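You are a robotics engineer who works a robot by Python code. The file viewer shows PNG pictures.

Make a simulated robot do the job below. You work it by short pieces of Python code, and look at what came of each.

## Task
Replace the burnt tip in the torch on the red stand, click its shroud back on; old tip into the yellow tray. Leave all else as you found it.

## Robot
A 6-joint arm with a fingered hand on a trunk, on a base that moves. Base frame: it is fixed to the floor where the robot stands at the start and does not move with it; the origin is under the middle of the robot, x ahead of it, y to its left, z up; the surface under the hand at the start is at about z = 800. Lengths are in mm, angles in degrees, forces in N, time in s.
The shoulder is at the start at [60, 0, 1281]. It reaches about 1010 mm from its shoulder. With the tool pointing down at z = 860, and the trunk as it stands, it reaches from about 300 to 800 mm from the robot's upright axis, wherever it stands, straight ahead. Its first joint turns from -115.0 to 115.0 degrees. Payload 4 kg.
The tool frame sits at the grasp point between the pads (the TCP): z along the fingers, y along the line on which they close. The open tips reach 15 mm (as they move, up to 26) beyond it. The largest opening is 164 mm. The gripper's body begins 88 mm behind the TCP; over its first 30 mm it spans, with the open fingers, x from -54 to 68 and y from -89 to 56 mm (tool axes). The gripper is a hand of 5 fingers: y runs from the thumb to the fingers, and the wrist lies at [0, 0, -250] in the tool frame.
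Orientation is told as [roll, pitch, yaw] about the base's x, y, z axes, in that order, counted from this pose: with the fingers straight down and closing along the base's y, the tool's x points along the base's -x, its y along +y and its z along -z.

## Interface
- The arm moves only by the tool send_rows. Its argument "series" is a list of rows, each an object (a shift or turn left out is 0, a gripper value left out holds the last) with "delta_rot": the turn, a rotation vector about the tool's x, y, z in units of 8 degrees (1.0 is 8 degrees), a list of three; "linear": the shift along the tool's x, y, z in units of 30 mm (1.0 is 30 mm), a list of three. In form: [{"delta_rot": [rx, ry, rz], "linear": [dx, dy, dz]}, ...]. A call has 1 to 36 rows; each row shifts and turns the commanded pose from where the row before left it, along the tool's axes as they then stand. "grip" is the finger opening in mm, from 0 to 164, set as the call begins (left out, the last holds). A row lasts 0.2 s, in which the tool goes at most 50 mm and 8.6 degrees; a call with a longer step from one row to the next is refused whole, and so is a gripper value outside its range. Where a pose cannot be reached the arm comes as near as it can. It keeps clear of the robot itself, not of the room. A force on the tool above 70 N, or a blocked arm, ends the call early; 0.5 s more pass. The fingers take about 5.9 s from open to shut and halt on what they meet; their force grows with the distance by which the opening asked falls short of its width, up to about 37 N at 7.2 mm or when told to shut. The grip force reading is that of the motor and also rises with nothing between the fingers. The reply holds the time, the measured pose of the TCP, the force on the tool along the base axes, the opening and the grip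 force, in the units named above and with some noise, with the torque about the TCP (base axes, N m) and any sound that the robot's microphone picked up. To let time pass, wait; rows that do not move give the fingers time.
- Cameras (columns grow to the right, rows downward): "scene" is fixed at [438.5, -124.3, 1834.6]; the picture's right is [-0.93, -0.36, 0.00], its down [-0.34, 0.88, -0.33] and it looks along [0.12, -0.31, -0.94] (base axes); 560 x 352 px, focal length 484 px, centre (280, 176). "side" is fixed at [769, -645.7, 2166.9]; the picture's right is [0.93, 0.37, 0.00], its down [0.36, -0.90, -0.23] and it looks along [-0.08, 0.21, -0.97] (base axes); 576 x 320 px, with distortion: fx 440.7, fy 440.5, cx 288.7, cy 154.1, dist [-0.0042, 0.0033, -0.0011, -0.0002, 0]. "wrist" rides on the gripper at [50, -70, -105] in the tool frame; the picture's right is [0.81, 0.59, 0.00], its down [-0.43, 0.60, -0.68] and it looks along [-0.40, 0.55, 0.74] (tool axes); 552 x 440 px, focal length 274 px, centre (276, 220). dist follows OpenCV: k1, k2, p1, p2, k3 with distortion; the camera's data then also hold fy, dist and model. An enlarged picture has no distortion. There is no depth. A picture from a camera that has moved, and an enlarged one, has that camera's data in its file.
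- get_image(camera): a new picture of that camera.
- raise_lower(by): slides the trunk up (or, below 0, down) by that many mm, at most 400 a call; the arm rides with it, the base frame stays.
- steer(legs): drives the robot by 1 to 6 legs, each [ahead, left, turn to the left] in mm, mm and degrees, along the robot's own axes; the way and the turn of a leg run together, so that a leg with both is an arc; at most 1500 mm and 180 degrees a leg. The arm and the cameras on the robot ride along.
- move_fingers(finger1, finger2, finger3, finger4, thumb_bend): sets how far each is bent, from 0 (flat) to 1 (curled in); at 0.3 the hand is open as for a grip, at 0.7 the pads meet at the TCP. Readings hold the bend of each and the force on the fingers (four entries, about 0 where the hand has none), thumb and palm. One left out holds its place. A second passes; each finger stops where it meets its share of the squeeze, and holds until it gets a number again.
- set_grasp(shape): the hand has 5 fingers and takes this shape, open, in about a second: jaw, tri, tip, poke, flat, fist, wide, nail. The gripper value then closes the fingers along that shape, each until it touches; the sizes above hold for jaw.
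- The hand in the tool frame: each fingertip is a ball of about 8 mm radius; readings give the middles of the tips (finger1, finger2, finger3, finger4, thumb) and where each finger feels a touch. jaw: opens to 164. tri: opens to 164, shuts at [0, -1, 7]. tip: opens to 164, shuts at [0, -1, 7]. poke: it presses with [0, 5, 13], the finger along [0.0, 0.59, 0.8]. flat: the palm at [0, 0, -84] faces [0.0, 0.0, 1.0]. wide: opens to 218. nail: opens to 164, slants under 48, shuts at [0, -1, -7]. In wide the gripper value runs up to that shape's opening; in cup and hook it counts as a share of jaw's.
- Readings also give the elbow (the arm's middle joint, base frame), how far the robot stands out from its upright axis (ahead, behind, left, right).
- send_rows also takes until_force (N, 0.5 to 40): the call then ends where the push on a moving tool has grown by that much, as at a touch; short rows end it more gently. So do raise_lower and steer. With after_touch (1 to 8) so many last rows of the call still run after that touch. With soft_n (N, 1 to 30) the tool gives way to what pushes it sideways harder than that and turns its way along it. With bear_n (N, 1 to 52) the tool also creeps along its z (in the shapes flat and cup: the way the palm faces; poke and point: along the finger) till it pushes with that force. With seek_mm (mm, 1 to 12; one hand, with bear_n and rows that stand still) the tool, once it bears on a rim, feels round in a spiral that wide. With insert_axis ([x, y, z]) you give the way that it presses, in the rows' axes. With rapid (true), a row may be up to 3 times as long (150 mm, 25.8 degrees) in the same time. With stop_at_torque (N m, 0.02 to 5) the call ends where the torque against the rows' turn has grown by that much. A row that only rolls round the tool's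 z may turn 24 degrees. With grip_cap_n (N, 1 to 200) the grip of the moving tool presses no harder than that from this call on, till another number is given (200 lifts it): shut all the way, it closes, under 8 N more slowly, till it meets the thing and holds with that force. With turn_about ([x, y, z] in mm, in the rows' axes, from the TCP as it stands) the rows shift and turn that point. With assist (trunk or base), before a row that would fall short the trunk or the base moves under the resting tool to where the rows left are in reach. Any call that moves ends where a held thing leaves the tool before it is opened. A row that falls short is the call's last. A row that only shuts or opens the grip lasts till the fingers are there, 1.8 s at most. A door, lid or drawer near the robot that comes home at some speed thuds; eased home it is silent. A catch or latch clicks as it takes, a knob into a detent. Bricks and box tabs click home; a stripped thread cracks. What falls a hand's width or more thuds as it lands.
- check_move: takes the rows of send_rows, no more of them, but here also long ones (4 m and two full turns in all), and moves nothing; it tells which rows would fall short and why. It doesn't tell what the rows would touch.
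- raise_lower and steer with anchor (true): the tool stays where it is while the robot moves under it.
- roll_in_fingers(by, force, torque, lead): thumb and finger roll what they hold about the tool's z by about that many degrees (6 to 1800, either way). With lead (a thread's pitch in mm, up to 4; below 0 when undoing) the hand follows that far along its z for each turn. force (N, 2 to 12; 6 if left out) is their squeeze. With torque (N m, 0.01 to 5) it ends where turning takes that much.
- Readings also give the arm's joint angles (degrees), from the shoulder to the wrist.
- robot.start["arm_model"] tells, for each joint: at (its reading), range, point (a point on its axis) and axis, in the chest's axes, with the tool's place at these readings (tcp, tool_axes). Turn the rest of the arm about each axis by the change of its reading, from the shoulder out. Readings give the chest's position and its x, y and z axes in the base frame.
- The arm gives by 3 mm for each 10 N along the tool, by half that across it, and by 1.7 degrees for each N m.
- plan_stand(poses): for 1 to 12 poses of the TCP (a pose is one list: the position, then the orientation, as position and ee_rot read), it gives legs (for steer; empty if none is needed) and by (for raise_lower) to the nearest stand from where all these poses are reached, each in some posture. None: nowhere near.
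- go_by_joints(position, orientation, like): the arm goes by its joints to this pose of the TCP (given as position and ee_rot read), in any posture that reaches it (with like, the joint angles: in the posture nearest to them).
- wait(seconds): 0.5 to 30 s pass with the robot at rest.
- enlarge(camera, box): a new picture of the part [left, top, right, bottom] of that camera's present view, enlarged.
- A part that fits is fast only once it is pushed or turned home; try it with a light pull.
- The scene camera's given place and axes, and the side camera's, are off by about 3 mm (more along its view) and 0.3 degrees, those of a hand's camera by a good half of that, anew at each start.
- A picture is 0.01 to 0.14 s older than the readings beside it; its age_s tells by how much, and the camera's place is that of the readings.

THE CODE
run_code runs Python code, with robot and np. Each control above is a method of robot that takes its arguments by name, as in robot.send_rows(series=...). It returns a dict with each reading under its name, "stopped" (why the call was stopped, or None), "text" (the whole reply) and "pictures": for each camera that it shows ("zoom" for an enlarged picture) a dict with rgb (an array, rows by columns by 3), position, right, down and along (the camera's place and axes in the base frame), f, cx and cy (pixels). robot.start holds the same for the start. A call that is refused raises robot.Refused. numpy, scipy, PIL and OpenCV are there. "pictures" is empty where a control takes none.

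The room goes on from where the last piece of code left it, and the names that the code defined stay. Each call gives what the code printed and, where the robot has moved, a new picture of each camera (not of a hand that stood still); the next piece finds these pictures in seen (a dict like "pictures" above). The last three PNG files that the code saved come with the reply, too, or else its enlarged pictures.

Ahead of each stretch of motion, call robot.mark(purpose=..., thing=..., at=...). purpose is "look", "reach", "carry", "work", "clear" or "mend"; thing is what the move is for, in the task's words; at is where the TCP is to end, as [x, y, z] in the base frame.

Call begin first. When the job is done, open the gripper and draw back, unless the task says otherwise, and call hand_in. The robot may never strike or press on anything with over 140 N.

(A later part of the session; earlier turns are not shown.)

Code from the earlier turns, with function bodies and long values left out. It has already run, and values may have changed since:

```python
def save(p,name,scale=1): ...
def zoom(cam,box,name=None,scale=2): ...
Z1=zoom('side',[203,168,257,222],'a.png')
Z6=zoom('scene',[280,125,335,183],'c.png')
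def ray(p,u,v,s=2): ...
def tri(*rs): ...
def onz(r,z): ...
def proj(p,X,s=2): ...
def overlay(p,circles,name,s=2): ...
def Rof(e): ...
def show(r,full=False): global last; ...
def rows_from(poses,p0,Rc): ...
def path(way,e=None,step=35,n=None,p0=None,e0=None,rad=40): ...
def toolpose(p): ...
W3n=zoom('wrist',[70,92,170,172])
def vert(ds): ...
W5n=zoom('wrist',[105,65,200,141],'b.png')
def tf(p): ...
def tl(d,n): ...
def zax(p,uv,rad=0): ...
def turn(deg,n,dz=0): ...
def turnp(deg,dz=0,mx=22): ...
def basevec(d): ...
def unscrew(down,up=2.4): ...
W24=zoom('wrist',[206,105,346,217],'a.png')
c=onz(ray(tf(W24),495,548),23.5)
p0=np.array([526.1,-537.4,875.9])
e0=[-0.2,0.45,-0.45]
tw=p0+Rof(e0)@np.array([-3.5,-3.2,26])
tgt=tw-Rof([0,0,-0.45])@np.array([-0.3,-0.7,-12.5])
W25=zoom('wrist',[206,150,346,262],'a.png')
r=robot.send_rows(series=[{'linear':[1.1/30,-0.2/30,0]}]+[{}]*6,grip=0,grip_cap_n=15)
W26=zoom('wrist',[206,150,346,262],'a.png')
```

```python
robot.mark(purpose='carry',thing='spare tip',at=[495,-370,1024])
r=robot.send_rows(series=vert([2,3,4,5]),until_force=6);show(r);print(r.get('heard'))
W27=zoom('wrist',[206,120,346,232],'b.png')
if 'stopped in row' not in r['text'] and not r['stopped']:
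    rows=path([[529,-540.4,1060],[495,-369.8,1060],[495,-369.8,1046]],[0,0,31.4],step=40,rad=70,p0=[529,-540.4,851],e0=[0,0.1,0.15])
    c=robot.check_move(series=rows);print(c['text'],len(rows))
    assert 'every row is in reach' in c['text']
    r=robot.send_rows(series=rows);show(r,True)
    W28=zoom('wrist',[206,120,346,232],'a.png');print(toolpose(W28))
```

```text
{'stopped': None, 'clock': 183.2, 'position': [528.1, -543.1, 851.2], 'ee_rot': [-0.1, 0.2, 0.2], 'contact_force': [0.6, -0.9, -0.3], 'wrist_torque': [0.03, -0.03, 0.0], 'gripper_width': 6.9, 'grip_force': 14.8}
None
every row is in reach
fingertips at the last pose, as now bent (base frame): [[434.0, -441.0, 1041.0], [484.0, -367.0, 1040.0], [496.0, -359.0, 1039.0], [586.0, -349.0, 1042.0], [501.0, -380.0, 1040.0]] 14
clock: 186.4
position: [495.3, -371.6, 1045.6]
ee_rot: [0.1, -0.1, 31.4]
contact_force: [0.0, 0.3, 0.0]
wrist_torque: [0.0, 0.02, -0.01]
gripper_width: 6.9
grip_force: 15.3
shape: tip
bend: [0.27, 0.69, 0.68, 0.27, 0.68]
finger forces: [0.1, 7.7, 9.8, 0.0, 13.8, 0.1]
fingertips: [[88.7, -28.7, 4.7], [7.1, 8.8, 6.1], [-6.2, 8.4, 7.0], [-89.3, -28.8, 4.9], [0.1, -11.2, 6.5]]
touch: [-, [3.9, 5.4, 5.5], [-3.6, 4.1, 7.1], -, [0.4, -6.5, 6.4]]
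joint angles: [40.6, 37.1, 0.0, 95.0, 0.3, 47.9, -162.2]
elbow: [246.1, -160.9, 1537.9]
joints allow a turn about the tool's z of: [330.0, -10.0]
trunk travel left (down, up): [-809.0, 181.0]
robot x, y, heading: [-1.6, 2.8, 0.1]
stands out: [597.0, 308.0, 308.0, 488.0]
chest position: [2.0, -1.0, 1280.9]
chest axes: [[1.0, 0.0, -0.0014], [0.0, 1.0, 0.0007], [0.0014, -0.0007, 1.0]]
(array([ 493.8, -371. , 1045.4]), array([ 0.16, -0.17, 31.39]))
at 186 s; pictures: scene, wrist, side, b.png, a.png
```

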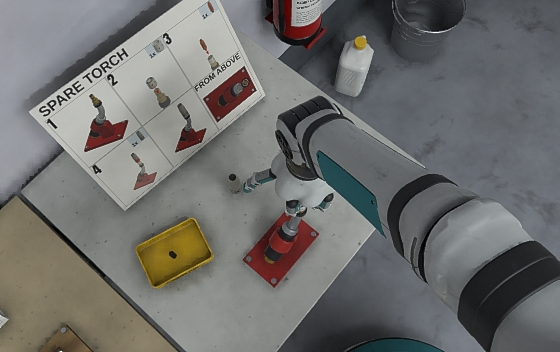

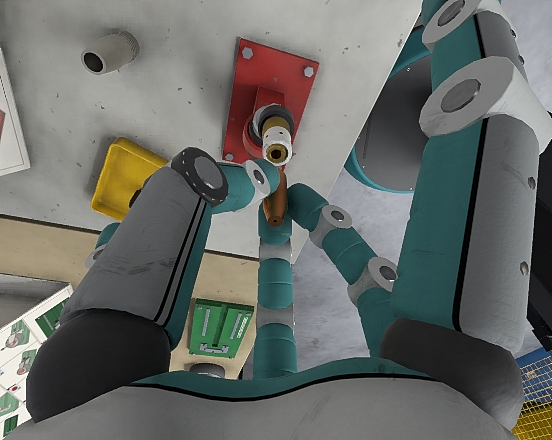

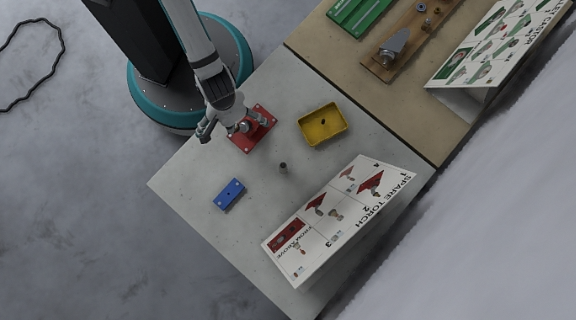

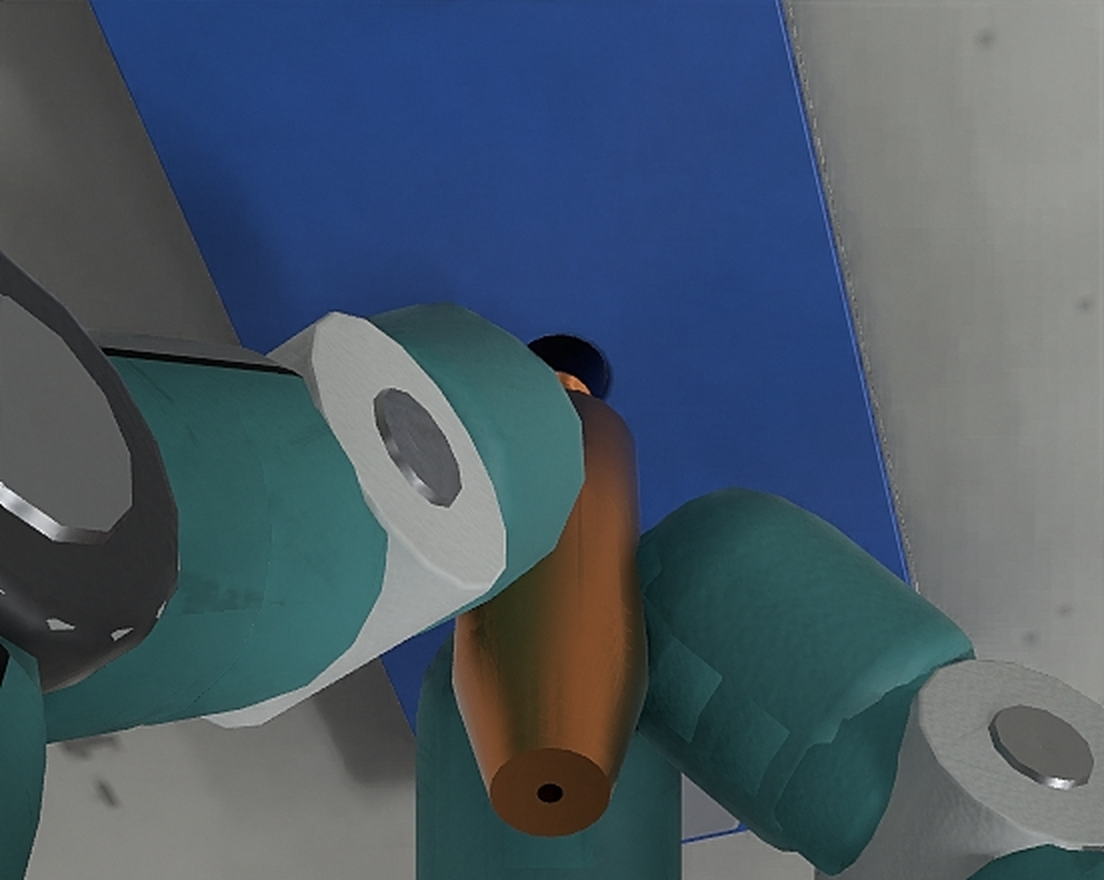

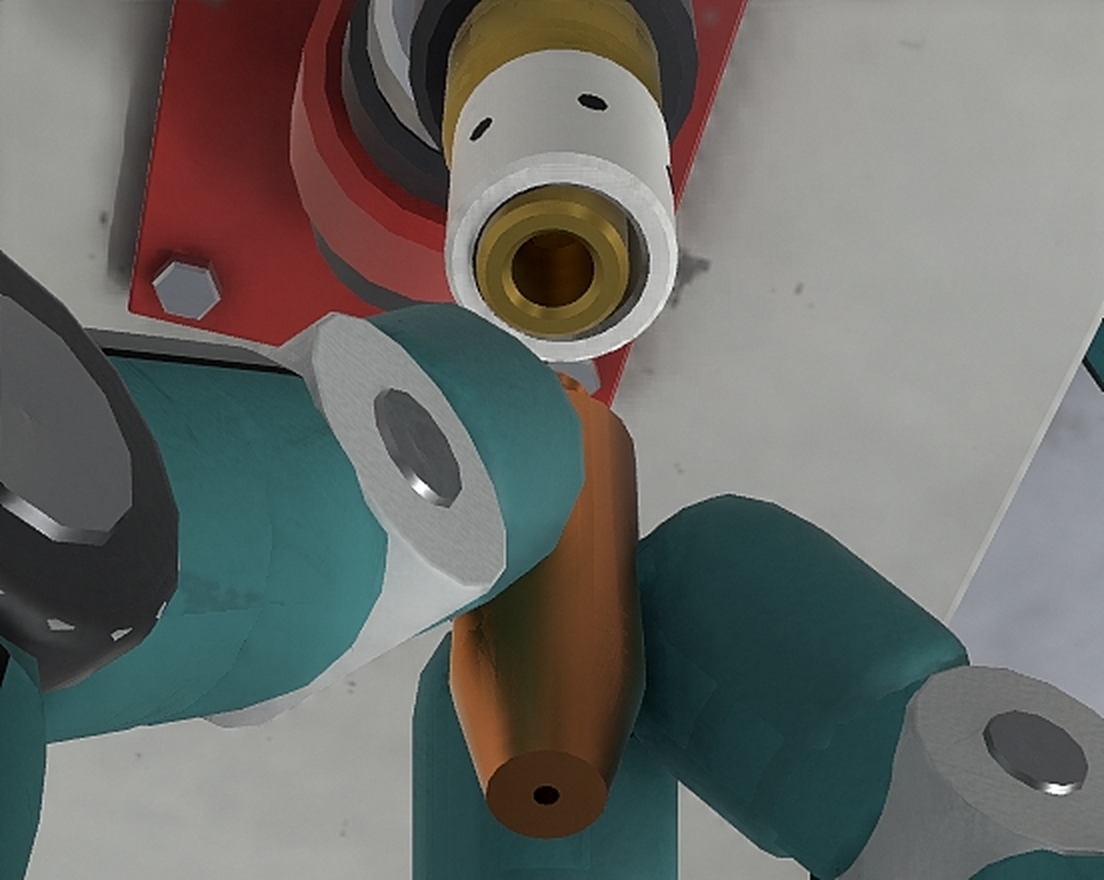

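```python
rows=[{'linear':[-0.2/30,0.1/30,4/30]}]*2+[{'linear':[0,0,d/30]} for d in [4,3,2,1.5,1.5,1,1,1,1,1,1]]
r=robot.send_rows(series=rows,until_force=3);show(r,True)
W29=zoom('wrist',[206,150,346,262],'a.png');print(toolpose(W29))
```

```text
clock: 189.6
position: [494.6, -368.4, 1021.9]
ee_rot: [0.1, -0.2, 31.4]
contact_force: [0.7, 1.9, -0.2]
wrist_torque: [0.01, 0.01, -0.01]
gripper_width: 6.8
grip_force: 15.2
shape: tip
bend: [0.27, 0.69, 0.68, 0.27, 0.68]
finger forces: [0.0, 8.4, 9.7, 0.1, 13.6, 0.0]
fingertips: [[88.7, -28.7, 4.7], [7.1, 8.8, 6.1], [-6.2, 8.4, 7.0], [-89.3, -28.8, 4.9], [0.1, -11.2, 6.5]]
touch: [-, [4.0, 5.2, 6.4], [-4.1, 4.9, 6.1], -, [0.0, -5.7, 6.6]]
joint angles: [40.5, 39.3, 0.0, 95.2, 0.3, 45.4, -162.1]
elbow: [249.4, -165.0, 1530.6]
joints allow a turn about the tool's z of: [330.0, -10.0]
trunk travel left (down, up): [-809.0, 181.0]
robot x, y, heading: [-1.6, 2.8, 0.1]
stands out: [597.0, 308.0, 308.0, 487.0]
chest position: [2.0, -0.7, 1280.9]
chest axes: [[1.0, 0.0, -0.0014], [0.0, 1.0, 0.0005], [0.0014, -0.0005, 1.0]]
stopped in row 13: the force on the tool changed by as much as was asked; the commanded pose now lies on the row's line, as far along as the tool got
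(array([ 494. , -368.4, 1022. ]), array([ 0.14, -0.24, 31.34]))
at 190 s; pictures: scene, wrist, side, a.png
```

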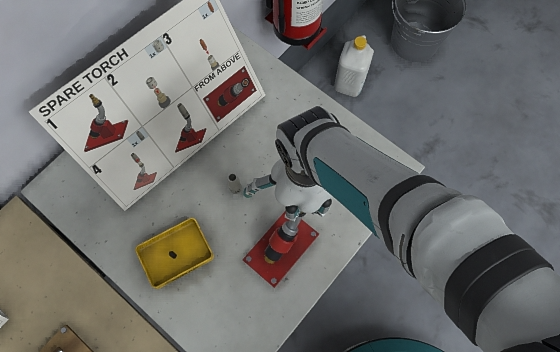

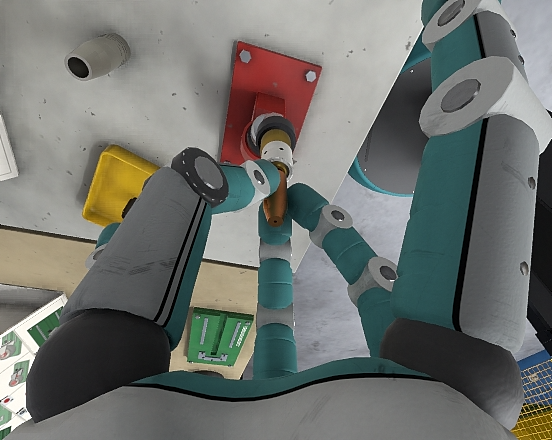

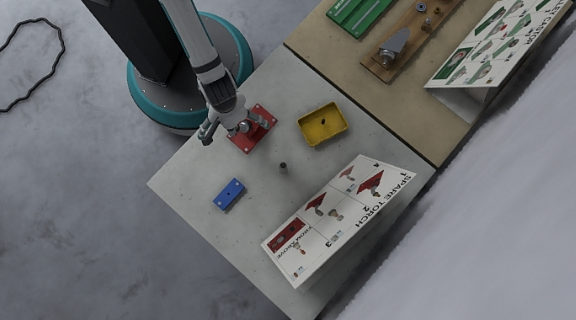

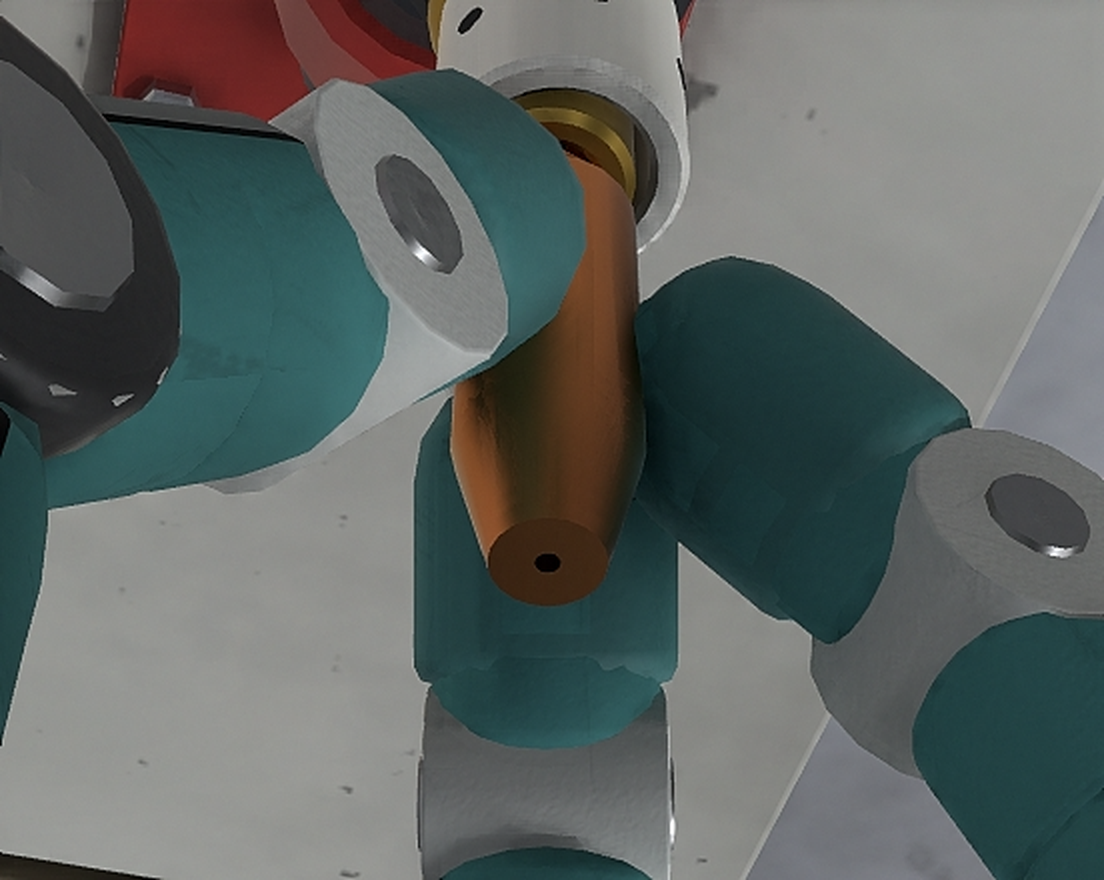

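```python
robot.mark(purpose='work',thing='spare tip',at=[494.5,-369.5,1018])
r=robot.send_rows(series=[{'linear':basevec([0.1,0.25,-1.0])}]+turnp(320,1.1)+[{},{},{}],stop_at_torque=0.15);show(r,True)
W30=zoom('wrist',[206,150,346,262],'a.png');print(toolpose(W30))
if 'stopped in row' not in r['text']:
    r=robot.send_rows(series=vert([1.2,1.2])+[{},{},{}]);show(r);print(r.get('mean force'))
    W31=zoom('wrist',[206,150,346,262],'b.png');print(toolpose(W31))
```

```text
clock: 193.8
position: [495.3, -369.7, 1021.5]
ee_rot: [0.0, -0.2, 70.9]
contact_force: [-2.0, 2.6, 3.4]
mean force: [-2.67, 1.73, 3.37]
wrist_torque: [0.01, 0.05, 0.02]
gripper_width: 6.9
grip_force: 14.9
shape: tip
bend: [0.27, 0.69, 0.68, 0.27, 0.68]
finger forces: [0.1, 9.5, 10.7, 0.0, 14.0, 0.0]
fingertips: [[88.7, -28.7, 4.7], [7.1, 8.8, 6.1], [-6.2, 8.4, 7.0], [-89.3, -28.8, 4.9], [0.1, -11.2, 6.5]]
touch: [-, [4.4, 4.6, 5.6], [-3.7, 4.8, 6.4], -, [0.0, -5.8, 6.3]]
joint angles: [40.5, 39.6, 0.0, 95.0, 0.3, 45.3, 158.4]
elbow: [251.1, -167.3, 1528.4]
joints allow a turn about the tool's z of: [10.0, -330.0]
trunk travel left (down, up): [-809.0, 181.0]
robot x, y, heading: [-1.6, 2.8, 0.1]
stands out: [569.0, 308.0, 308.0, 473.0]
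chest position: [0.9, 0.1, 1280.7]
chest axes: [[1.0, 0.0, -0.0009], [0.0, 1.0, 0.0003], [0.0009, -0.0003, 1.0]]
(array([ 495.2, -369.8, 1019.9]), array([ 6.000e-02, -3.100e-01,  7.092e+01]))
{'stopped': None, 'clock': 194.9, 'position': [495.3, -369.6, 1021.9], 'ee_rot': [0.0, -0.2, 71.2], 'contact_force': [-2.6, -0.5, -1.2], 'wrist_torque': [0.01, -0.01, -0.01], 'gripper_width': 6.9, 'grip_force': 15.4}
[-2.26, -0.14, -1.17]
(array([ 494.8, -369. , 1021.7]), array([ 2.000e-02, -2.000e-01,  7.117e+01]))
at 195 s; pictures: scene, wrist, side, a.png, b.png
```

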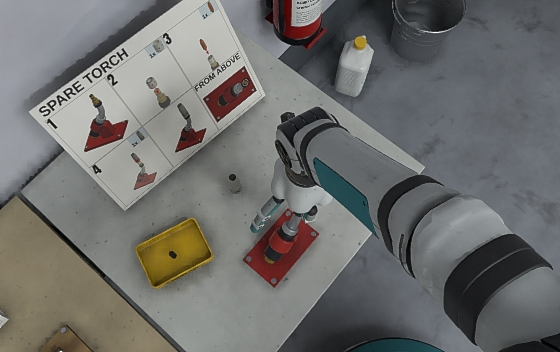

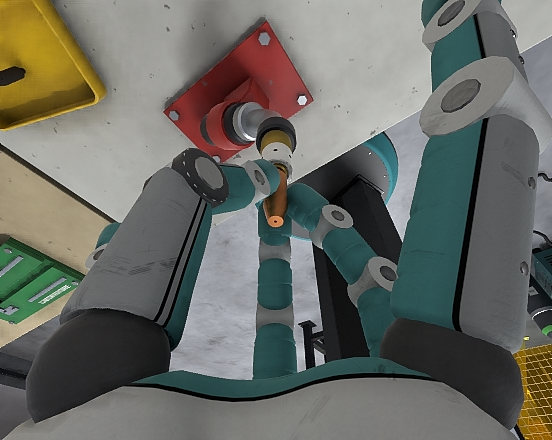

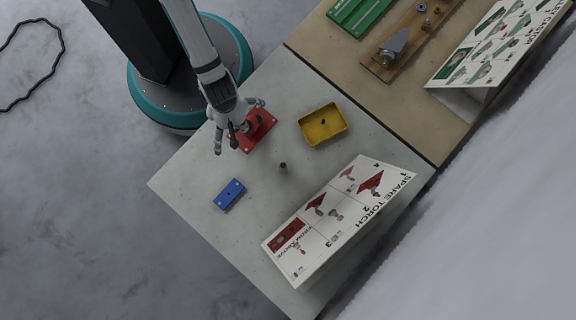

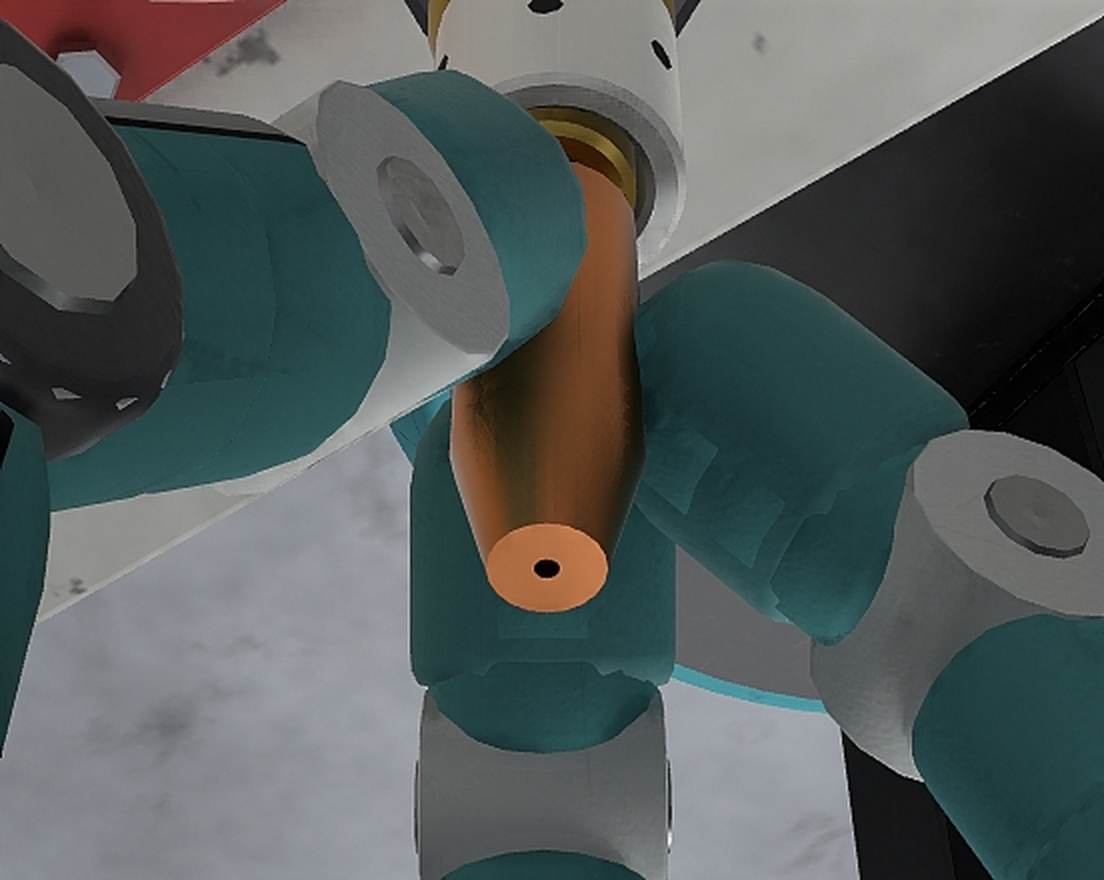

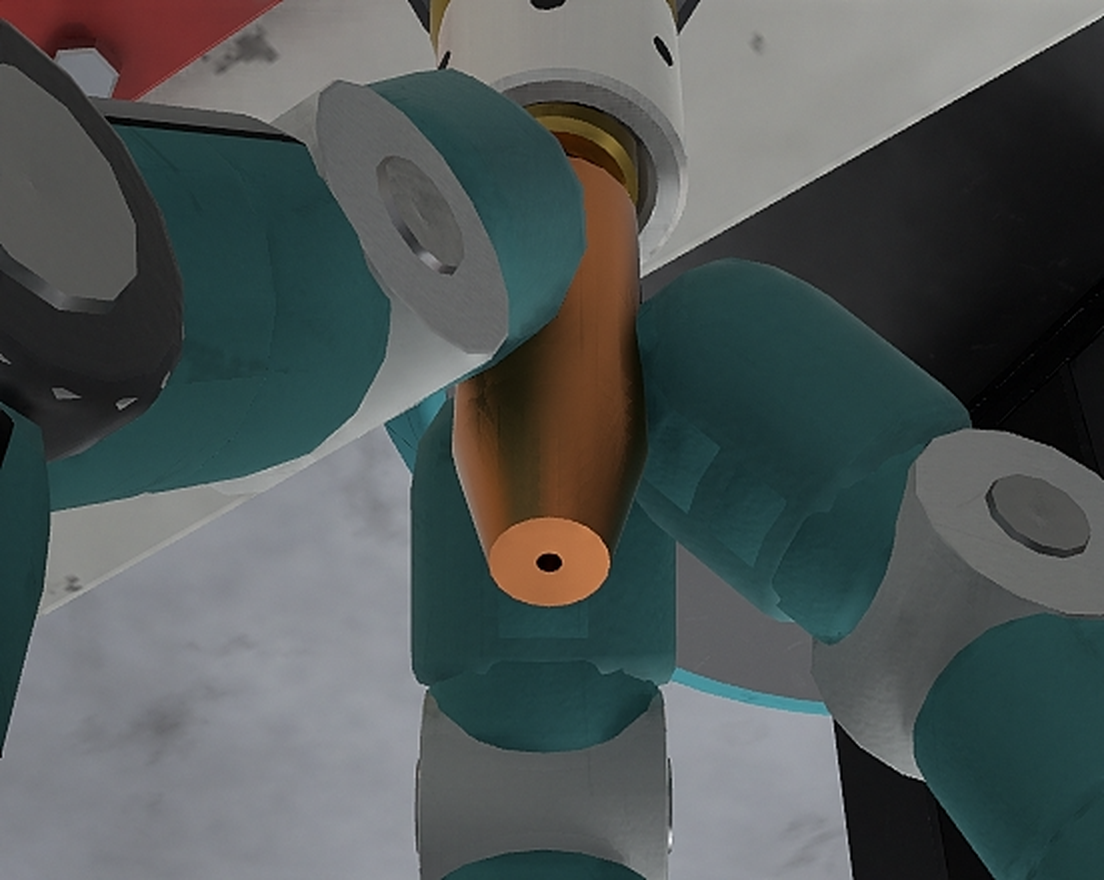

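```python
def screw(down,shift=None,cap=15,mx=22,tq=0.12):
    r=robot.send_rows(series=[{}],grip=20);show(r)
    rows=turnp(-320,down)
    if shift is not None: rows[0]['linear']=(np.array(rows[0].get('linear',[0,0,0]))+np.array(basevec(shift))).tolist()
    r=robot.send_rows(series=rows);show(r)
    assert not r['stopped']
    r=robot.send_rows(series=[{}],grip=0,grip_cap_n=cap);show(r);print(r.get('mean force'))
    a=zoom('wrist',[206,150,346,262],'a.png')
    r=robot.send_rows(series=turnp(320,1.0,mx)+[{},{}],stop_at_torque=tq);show(r);print(r.get('mean force'),r.get('heard'),r['joint angles'],r['text'].split('\n')[-1])
    b=zoom('wrist',[206,150,346,262],'b.png');print(toolpose(b))
    return r,a,b
hist=[]
for i in range(3):
    r,Wa,Wb=screw(1.2 if i==0 else 0,[-0.3,0.1,0] if i==0 else None);hist.append((Wa,Wb))
    if r['stopped'] or 'stopped in row' in r['text'] or r.get('heard'): break
```

```text
{'stopped': None, 'clock': 196.4, 'position': [495.5, -370.1, 1022.8], 'ee_rot': [-0.1, -0.2, 71.3], 'contact_force': [-0.3, -0.7, 1.0], 'wrist_torque': [-0.02, 0.03, 0.01], 'gripper_width': 20.7, 'grip_force': 0.1}
{'stopped': None, 'clock': 200.2, 'position': [493.6, -370.2, 1020.1], 'ee_rot': [0.3, 0.0, 31.3], 'contact_force': [0.6, 0.7, -0.5], 'wrist_torque': [0.02, 0.01, -0.02], 'gripper_width': 20.6, 'grip_force': 0.1}
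{'stopped': None, 'clock': 201.7, 'position': [494.0, -370.0, 1018.6], 'ee_rot': [0.3, 0.1, 31.1], 'contact_force': [-0.1, 0.9, -0.2], 'wrist_torque': [0.03, 0.0, 0.0], 'gripper_width': 8.1, 'grip_force': 15.0}
[-0.15, 0.53, 0.31]
{'stopped': None, 'clock': 205.7, 'position': [495.0, -369.2, 1017.2], 'ee_rot': [0.2, -0.3, 70.8], 'contact_force': [0.0, 2.6, 0.4], 'wrist_torque': [-0.02, 0.04, -0.01], 'gripper_width': 7.6, 'grip_force': 15.4}
[-0.33, 2.79, 0.05] None [40.6, 39.8, 0.0, 95.1, 0.3, 45.2, 158.4] chest axes: [[1.0, 0.0001, -0.0015], [-0.0001, 1.0, 0.0004], [0.0015, -0.0004, 1.0]]
(array([ 495. , -369.6, 1017.3]), array([ 0.16, -0.33, 70.8 ]))
{'stopped': None, 'clock': 207.2, 'position': [494.2, -370.7, 1018.1], 'ee_rot': [-0.1, -0.2, 71.2], 'contact_force': [1.0, 0.0, 0.4], 'wrist_torque': [-0.01, 0.01, 0.0], 'gripper_width': 20.1, 'grip_force': 0.1}
{'stopped': None, 'clock': 211.0, 'position': [494.3, -369.0, 1019.7], 'ee_rot': [0.1, -0.1, 31.4], 'contact_force': [0.5, 1.4, 0.2], 'wrist_torque': [-0.04, -0.01, -0.01], 'gripper_width': 20.1, 'grip_force': 0.0}
{'stopped': None, 'clock': 212.5, 'position': [494.7, -369.2, 1019.3], 'ee_rot': [0.2, 0.1, 30.9], 'contact_force': [-0.9, 1.2, 0.7], 'wrist_torque': [-0.03, 0.01, 0.0], 'gripper_width': 9.3, 'grip_force': 10.3}
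[-0.22, 0.25, 0.17]
{'stopped': None, 'clock': 216.8, 'position': [494.4, -370.8, 1018.2], 'ee_rot': [-0.2, 0.2, 71.3], 'contact_force': [-0.1, 1.7, -0.4], 'wrist_torque': [0.0, 0.01, -0.02], 'gripper_width': 9.0, 'grip_force': 12.6}
[-0.52, 1.34, -0.2] None [40.4, 39.7, 0.0, 95.5, -0.1, 44.5, 158.3] chest axes: [[1.0, 0.0, -0.0013], [0.0, 1.0, 0.0005], [0.0013, -0.0005, 1.0]]
(array([ 494.1, -367.9, 1017. ]), array([-1.000e-01,  7.000e-02,  7.124e+01]))
{'stopped': None, 'clock': 218.3, 'position': [495.4, -369.9, 1017.7], 'ee_rot': [-0.2, 0.1, 71.3], 'contact_force': [-0.2, -0.1, -0.6], 'wrist_torque': [0.0, 0.03, 0.0], 'gripper_width': 19.5, 'grip_force': 0.0}
{'stopped': None, 'clock': 222.2, 'position': [495.6, -369.1, 1018.4], 'ee_rot': [0.1, -0.1, 31.4], 'contact_force': [-0.6, -1.1, -0.3], 'wrist_torque': [-0.01, -0.01, 0.0], 'gripper_width': 20.5, 'grip_force': 0.1}
{'stopped': None, 'clock': 223.7, 'position': [494.9, -369.7, 1017.0], 'ee_rot': [0.1, 0.1, 31.2], 'contact_force': [0.6, -0.2, 0.1], 'wrist_torque': [0.03, 0.0, 0.04], 'gripper_width': 7.1, 'grip_force': 11.5}
[-0.07, 0.12, 0.21]
{'stopped': None, 'clock': 227.7, 'position': [494.6, -370.5, 1015.2], 'ee_rot': [-0.1, -0.3, 71.1], 'contact_force': [1.1, 0.2, 0.1], 'wrist_torque': [0.02, 0.02, -0.01], 'gripper_width': 6.9, 'grip_force': 14.8}
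[-0.13, 1.04, 0.07] None [40.5, 39.9, 0.0, 95.3, 0.3, 44.7, 158.1] chest axes: [[1.0, 0.0, -0.0014], [0.0, 1.0, 0.0005], [0.0014, -0.0005, 1.0]]
(array([ 494.7, -369. , 1014.4]), array([-0.  , -0.3 , 71.08]))
at 228 s; pictures: scene, wrist, side, a.png, b.png
```

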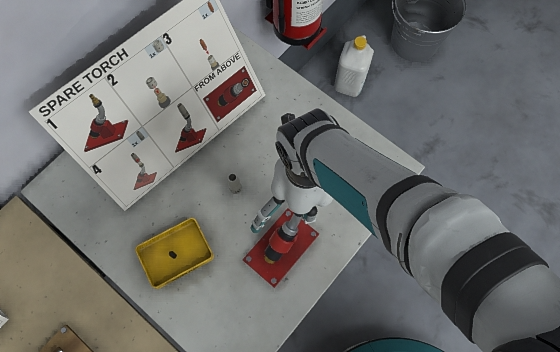

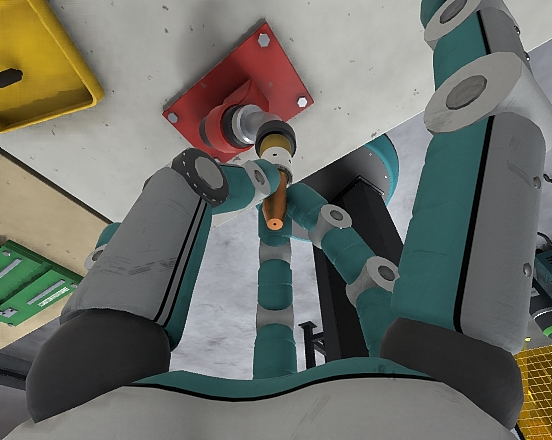

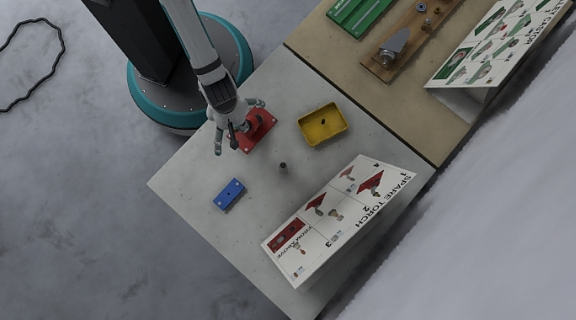

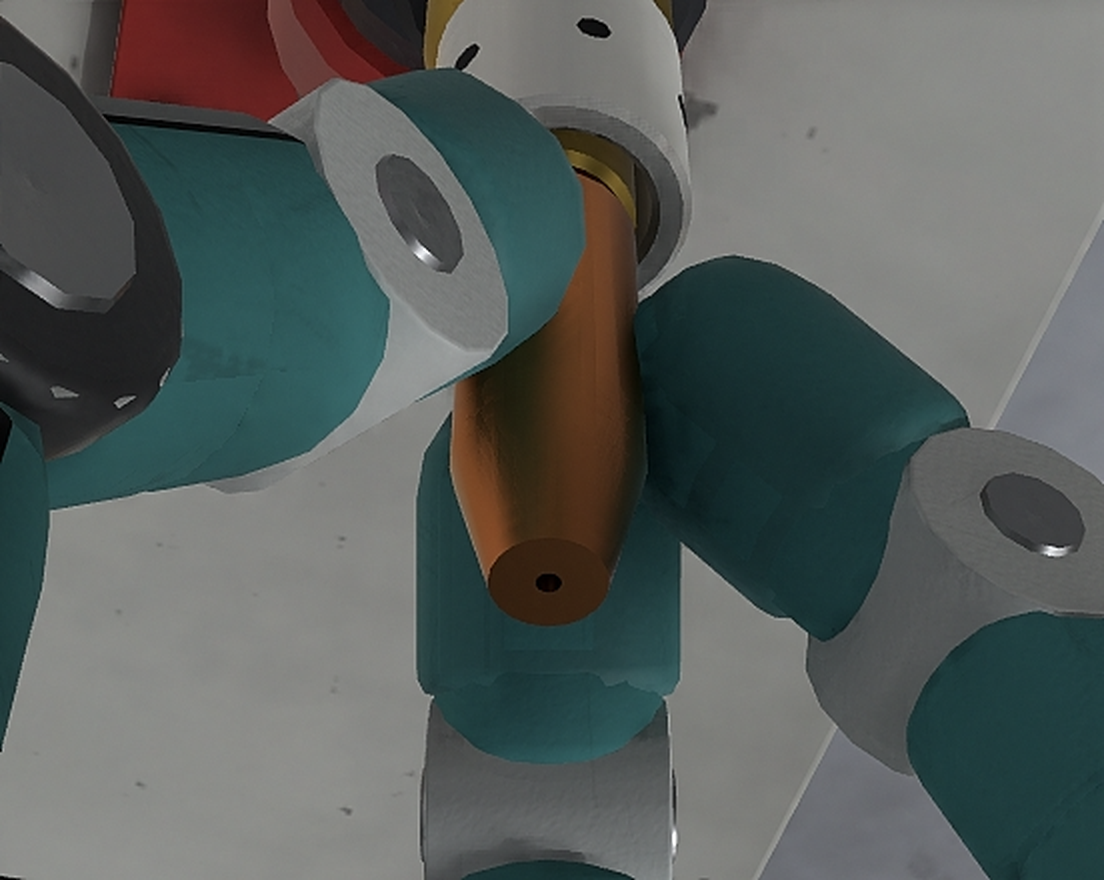

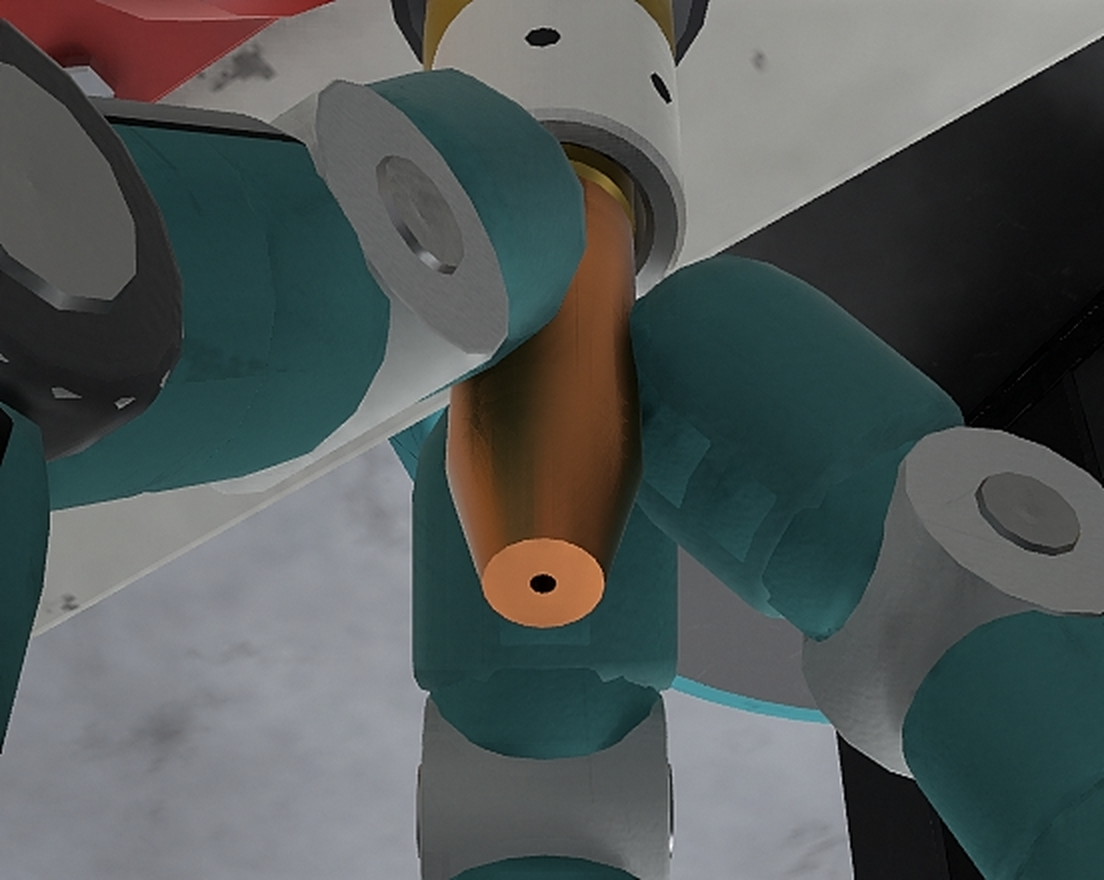

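```python
r,Wa,Wb=screw(-1.0,None,cap=22,mx=11,tq=0.12);hist.append((Wa,Wb));print(r['text'])
```

```text
{'stopped': None, 'clock': 229.2, 'position': [494.4, -370.6, 1015.2], 'ee_rot': [-0.1, -0.2, 71.3], 'contact_force': [-0.3, 0.9, -0.9], 'wrist_torque': [-0.02, -0.02, -0.02], 'gripper_width': 21.8, 'grip_force': 0.1}
{'stopped': None, 'clock': 233.1, 'position': [494.4, -370.4, 1017.2], 'ee_rot': [-0.3, -0.3, 31.4], 'contact_force': [0.1, -0.5, -0.1], 'wrist_torque': [0.04, -0.04, 0.01], 'gripper_width': 21.8, 'grip_force': 0.0}
{'stopped': None, 'clock': 234.6, 'position': [495.0, -369.6, 1017.2], 'ee_rot': [0.0, -0.2, 31.3], 'contact_force': [0.4, 0.1, 0.1], 'wrist_torque': [-0.03, 0.03, 0.02], 'gripper_width': 9.0, 'grip_force': 15.5}
[-0.13, 0.13, 0.14]
{'stopped': 'stopped in row 22: the torque grew by the amount asked; the commanded pose is now the measured one', 'clock': 240.2, 'position': [498.3, -370.0, 1016.9], 'ee_rot': [-0.1, 0.6, 174.4], 'contact_force': [6.8, 1.5, -0.4], 'wrist_torque': [-0.01, -0.02, 0.03], 'gripper_width': 9.1, 'grip_force': 22.3}
None None [40.4, 40.0, 0.0, 95.2, 0.8, 44.4, 54.6] stopped in row 22: the torque grew by the amount asked; the commanded pose is now the measured one
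(array([ 498.5, -369.2, 1015.9]), array([-1.2000e-01,  5.4000e-01,  1.7441e+02]))
clock: 240.2
position: [498.3, -370.0, 1016.9]
ee_rot: [-0.1, 0.6, 174.4]
contact_force: [6.8, 1.5, -0.4]
wrist_torque: [-0.01, -0.02, 0.03]
gripper_width: 9.1
grip_force: 22.3
shape: tip
bend: [0.27, 0.71, 0.68, 0.27, 0.67]
finger forces: [0.1, 10.2, 15.9, 0.0, 15.8, 0.0]
fingertips: [[89.0, -28.9, 4.8], [4.9, 5.8, 5.4], [-6.0, 11.5, 6.6], [-88.9, -29.3, 4.7], [0.8, -9.6, 4.7]]
touch: [-, [1.1, 4.7, 4.3], [-5.0, 5.6, 5.6], -, [-2.4, -4.3, 5.8]]
joint angles: [40.4, 40.0, 0.0, 95.2, 0.8, 44.4, 54.6]
elbow: [256.5, -166.6, 1527.4]
joints allow a turn about the tool's z of: [110.0, -220.0]
trunk travel left (down, up): [-809.0, 181.0]
robot x, y, heading: [-1.5, 2.8, 0.1]
stands out: [602.0, 308.0, 308.0, 431.0]
chest position: [3.8, -1.8, 1281.2]
chest axes: [[1.0, 0.0001, -0.0025], [-0.0001, 1.0, 0.0007], [0.0025, -0.0007, 1.0]]
stopped in row 22: the torque grew by the amount asked; the commanded pose is now the measured one
at 240 s; pictures: scene, wrist, side, a.png, b.png
```

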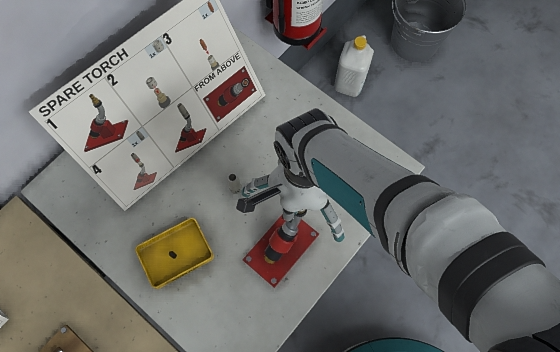

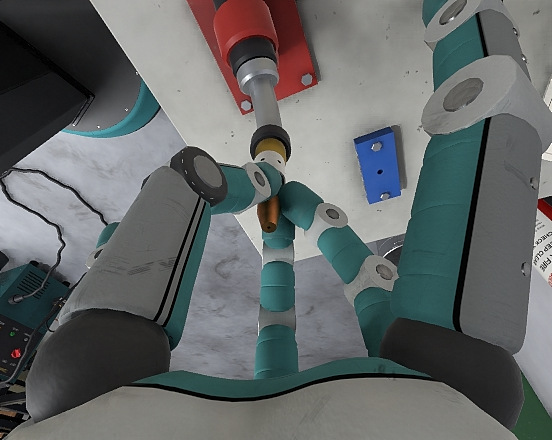

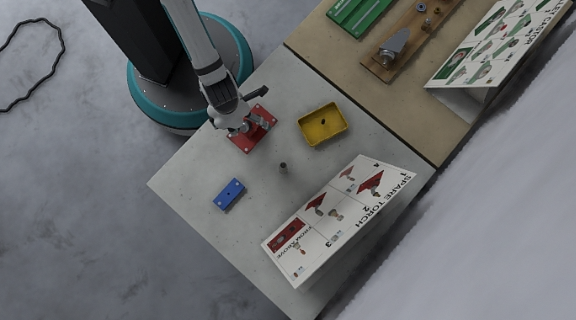

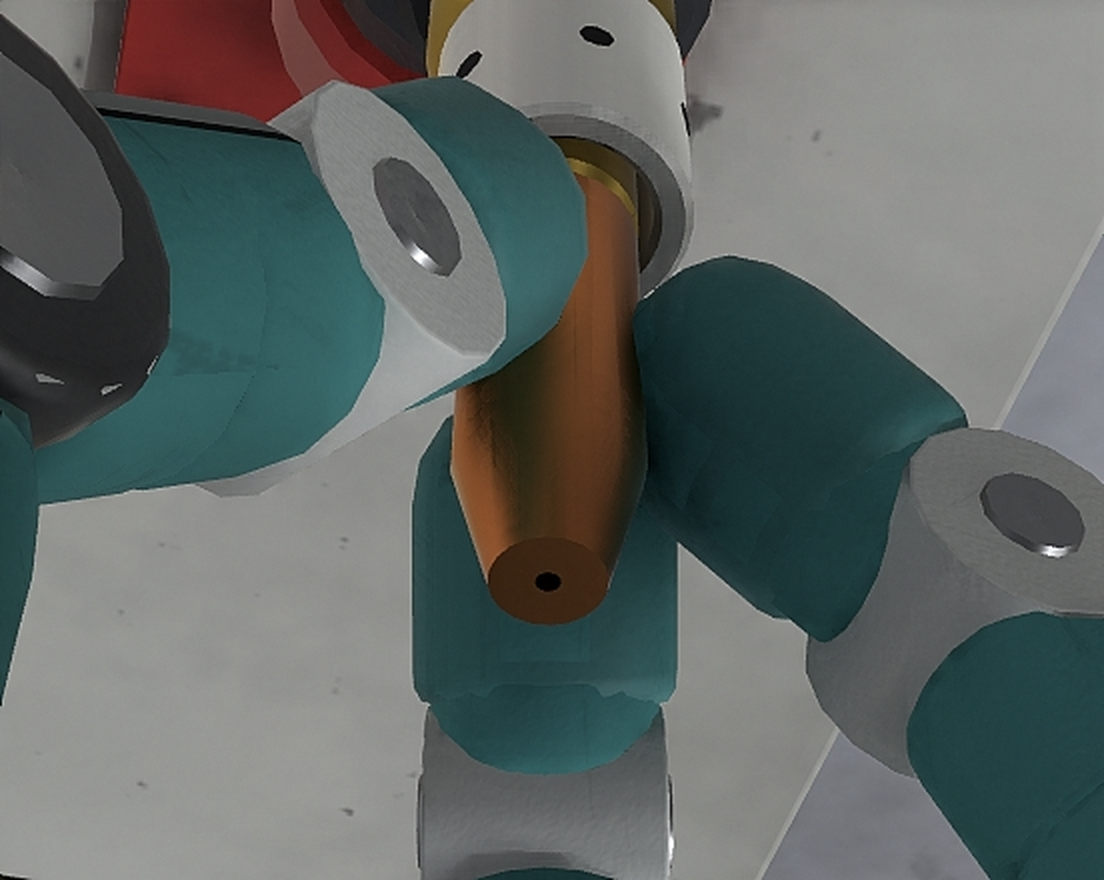

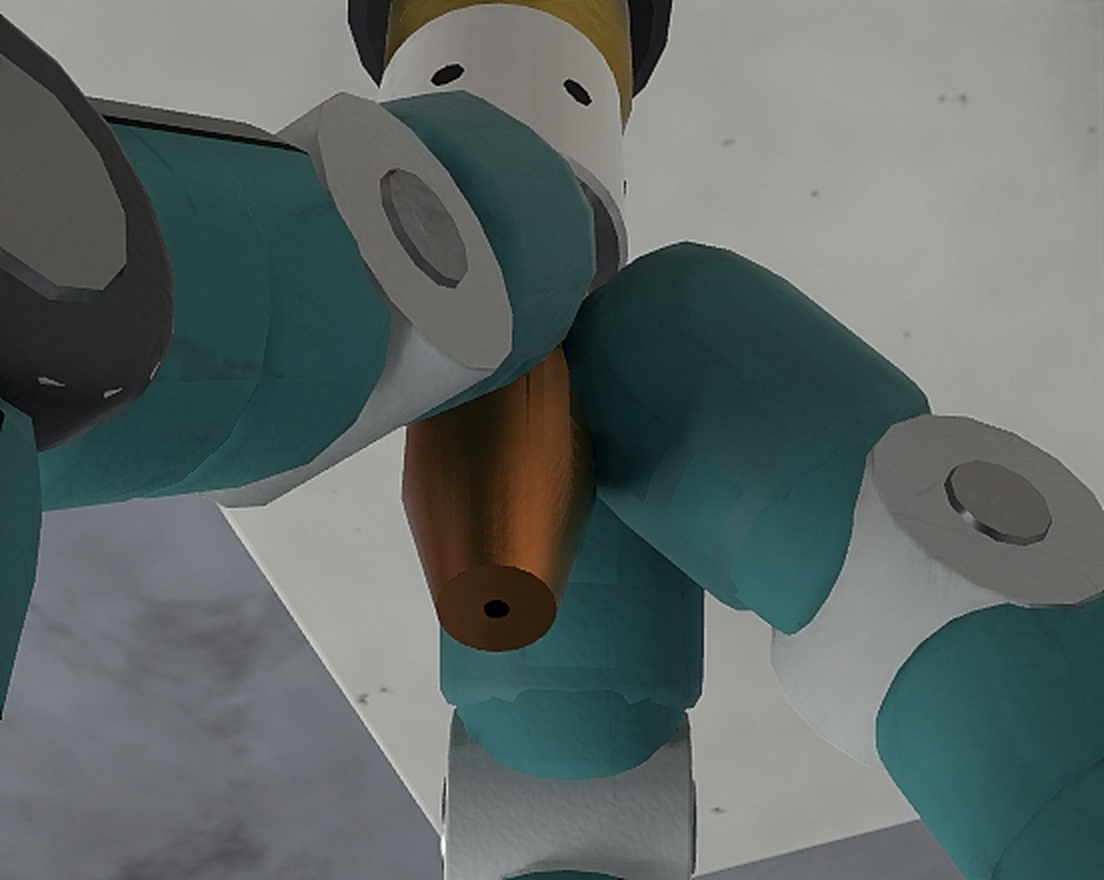

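```python
off=onz(ray(tf(Wb),496,608),-14.6);print(off)
r=robot.send_rows(series=[{}],grip=22);show(r)
W32=zoom('wrist',[206,150,346,262],'a.png');print(toolpose(W32))
```

```text
[ -4.   -1.1 -14.6]
{'stopped': None, 'clock': 242.6, 'position': [500.4, -370.8, 1016.3], 'ee_rot': [0.0, 0.9, 174.2], 'contact_force': [0.8, -0.2, -0.6], 'wrist_torque': [-0.03, -0.02, -0.02], 'gripper_width': 21.1, 'grip_force': 0.0}
(array([ 501.2, -368.8, 1014.8]), array([-6.0000e-02,  5.6000e-01,  1.7433e+02]))
at 243 s; pictures: scene, wrist, side, a.png
```

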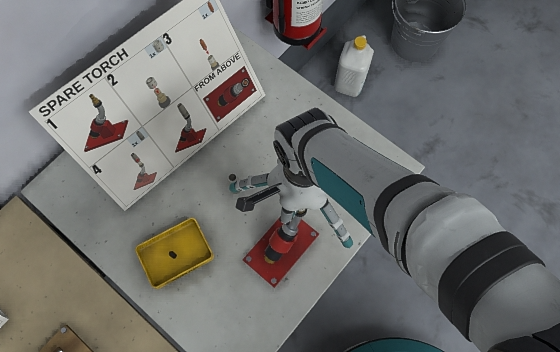

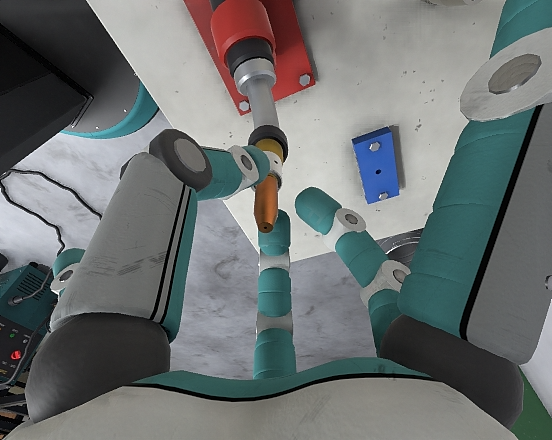

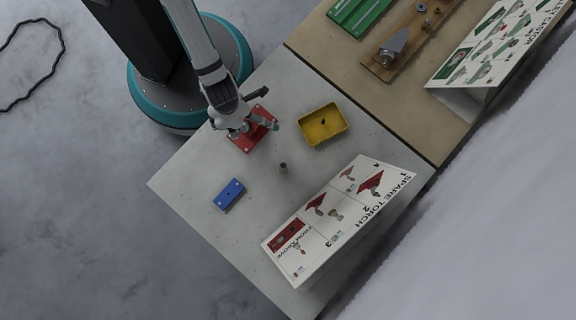

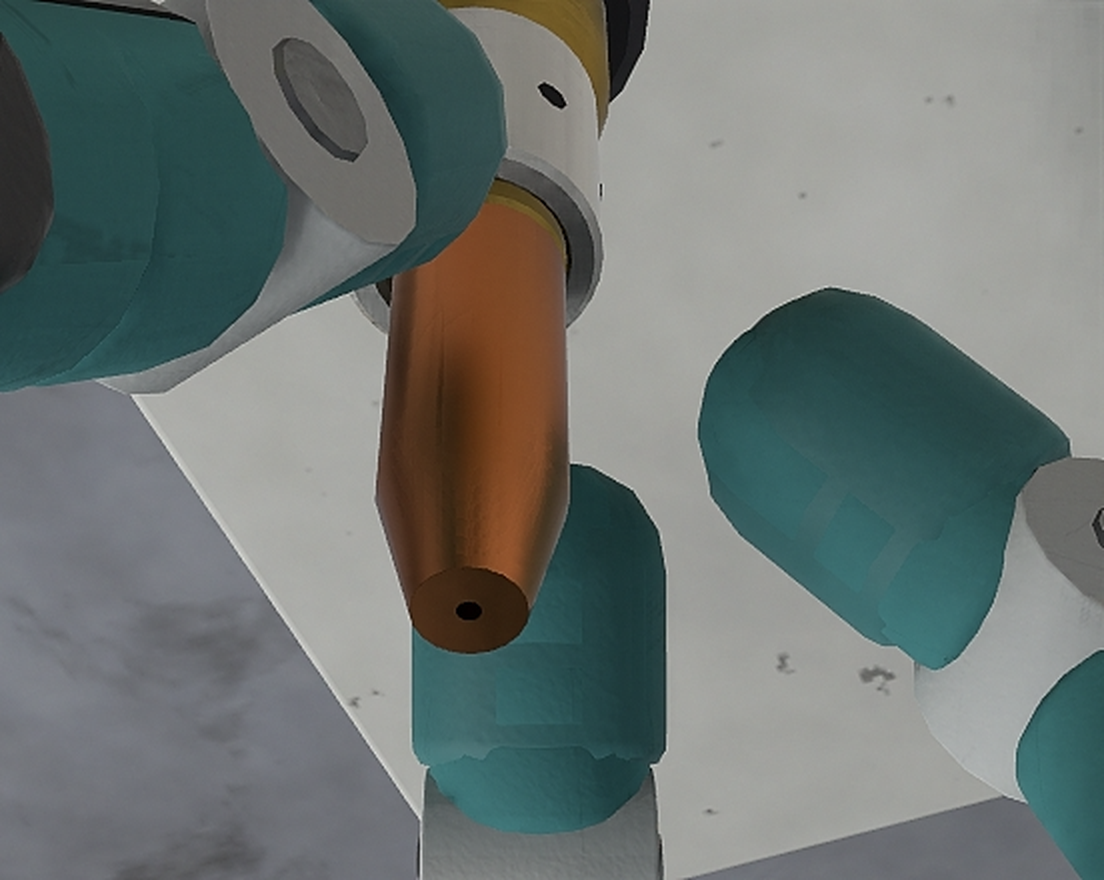

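```python
off=onz(ray(tf(W32),469,610),-15.2);print(off)
p0=np.array([500.8,-369.8,1015.6]);e0=[-0.03,0.7,174.3]
tw=p0+Rof(e0)@off;tgt=tw-Rof([0,0,174.3])@np.array([-0.3,-0.7,-14.5]);print(tw,tgt)
r=robot.send_rows(series=path([tgt],[0,0,174.3],p0=p0,e0=e0,n=3));show(r)
W33=zoom('wrist',[206,150,346,262],'a.png');print(toolpose(W33))
W33b=zoom('wrist',[230,158,322,232],'b.png')
```

```text
[ -5.   -2.3 -15.2]
[ 495.86794354 -367.00428519 1030.73898272] [ 496.09693639 -367.73062001 1016.23898272]
{'stopped': None, 'clock': 243.6, 'position': [490.6, -367.3, 1017.4], 'ee_rot': [-0.4, 0.1, 174.8], 'contact_force': [0.4, 0.6, 0.1], 'wrist_torque': [-0.02, 0.0, -0.01], 'gripper_width': 20.9, 'grip_force': 0.0}
(array([ 491.8, -366.4, 1016.8]), array([-4.0000e-01, -8.0000e-02,  1.7477e+02]))
at 244 s; pictures: scene, wrist, side, a.png, b.png
```

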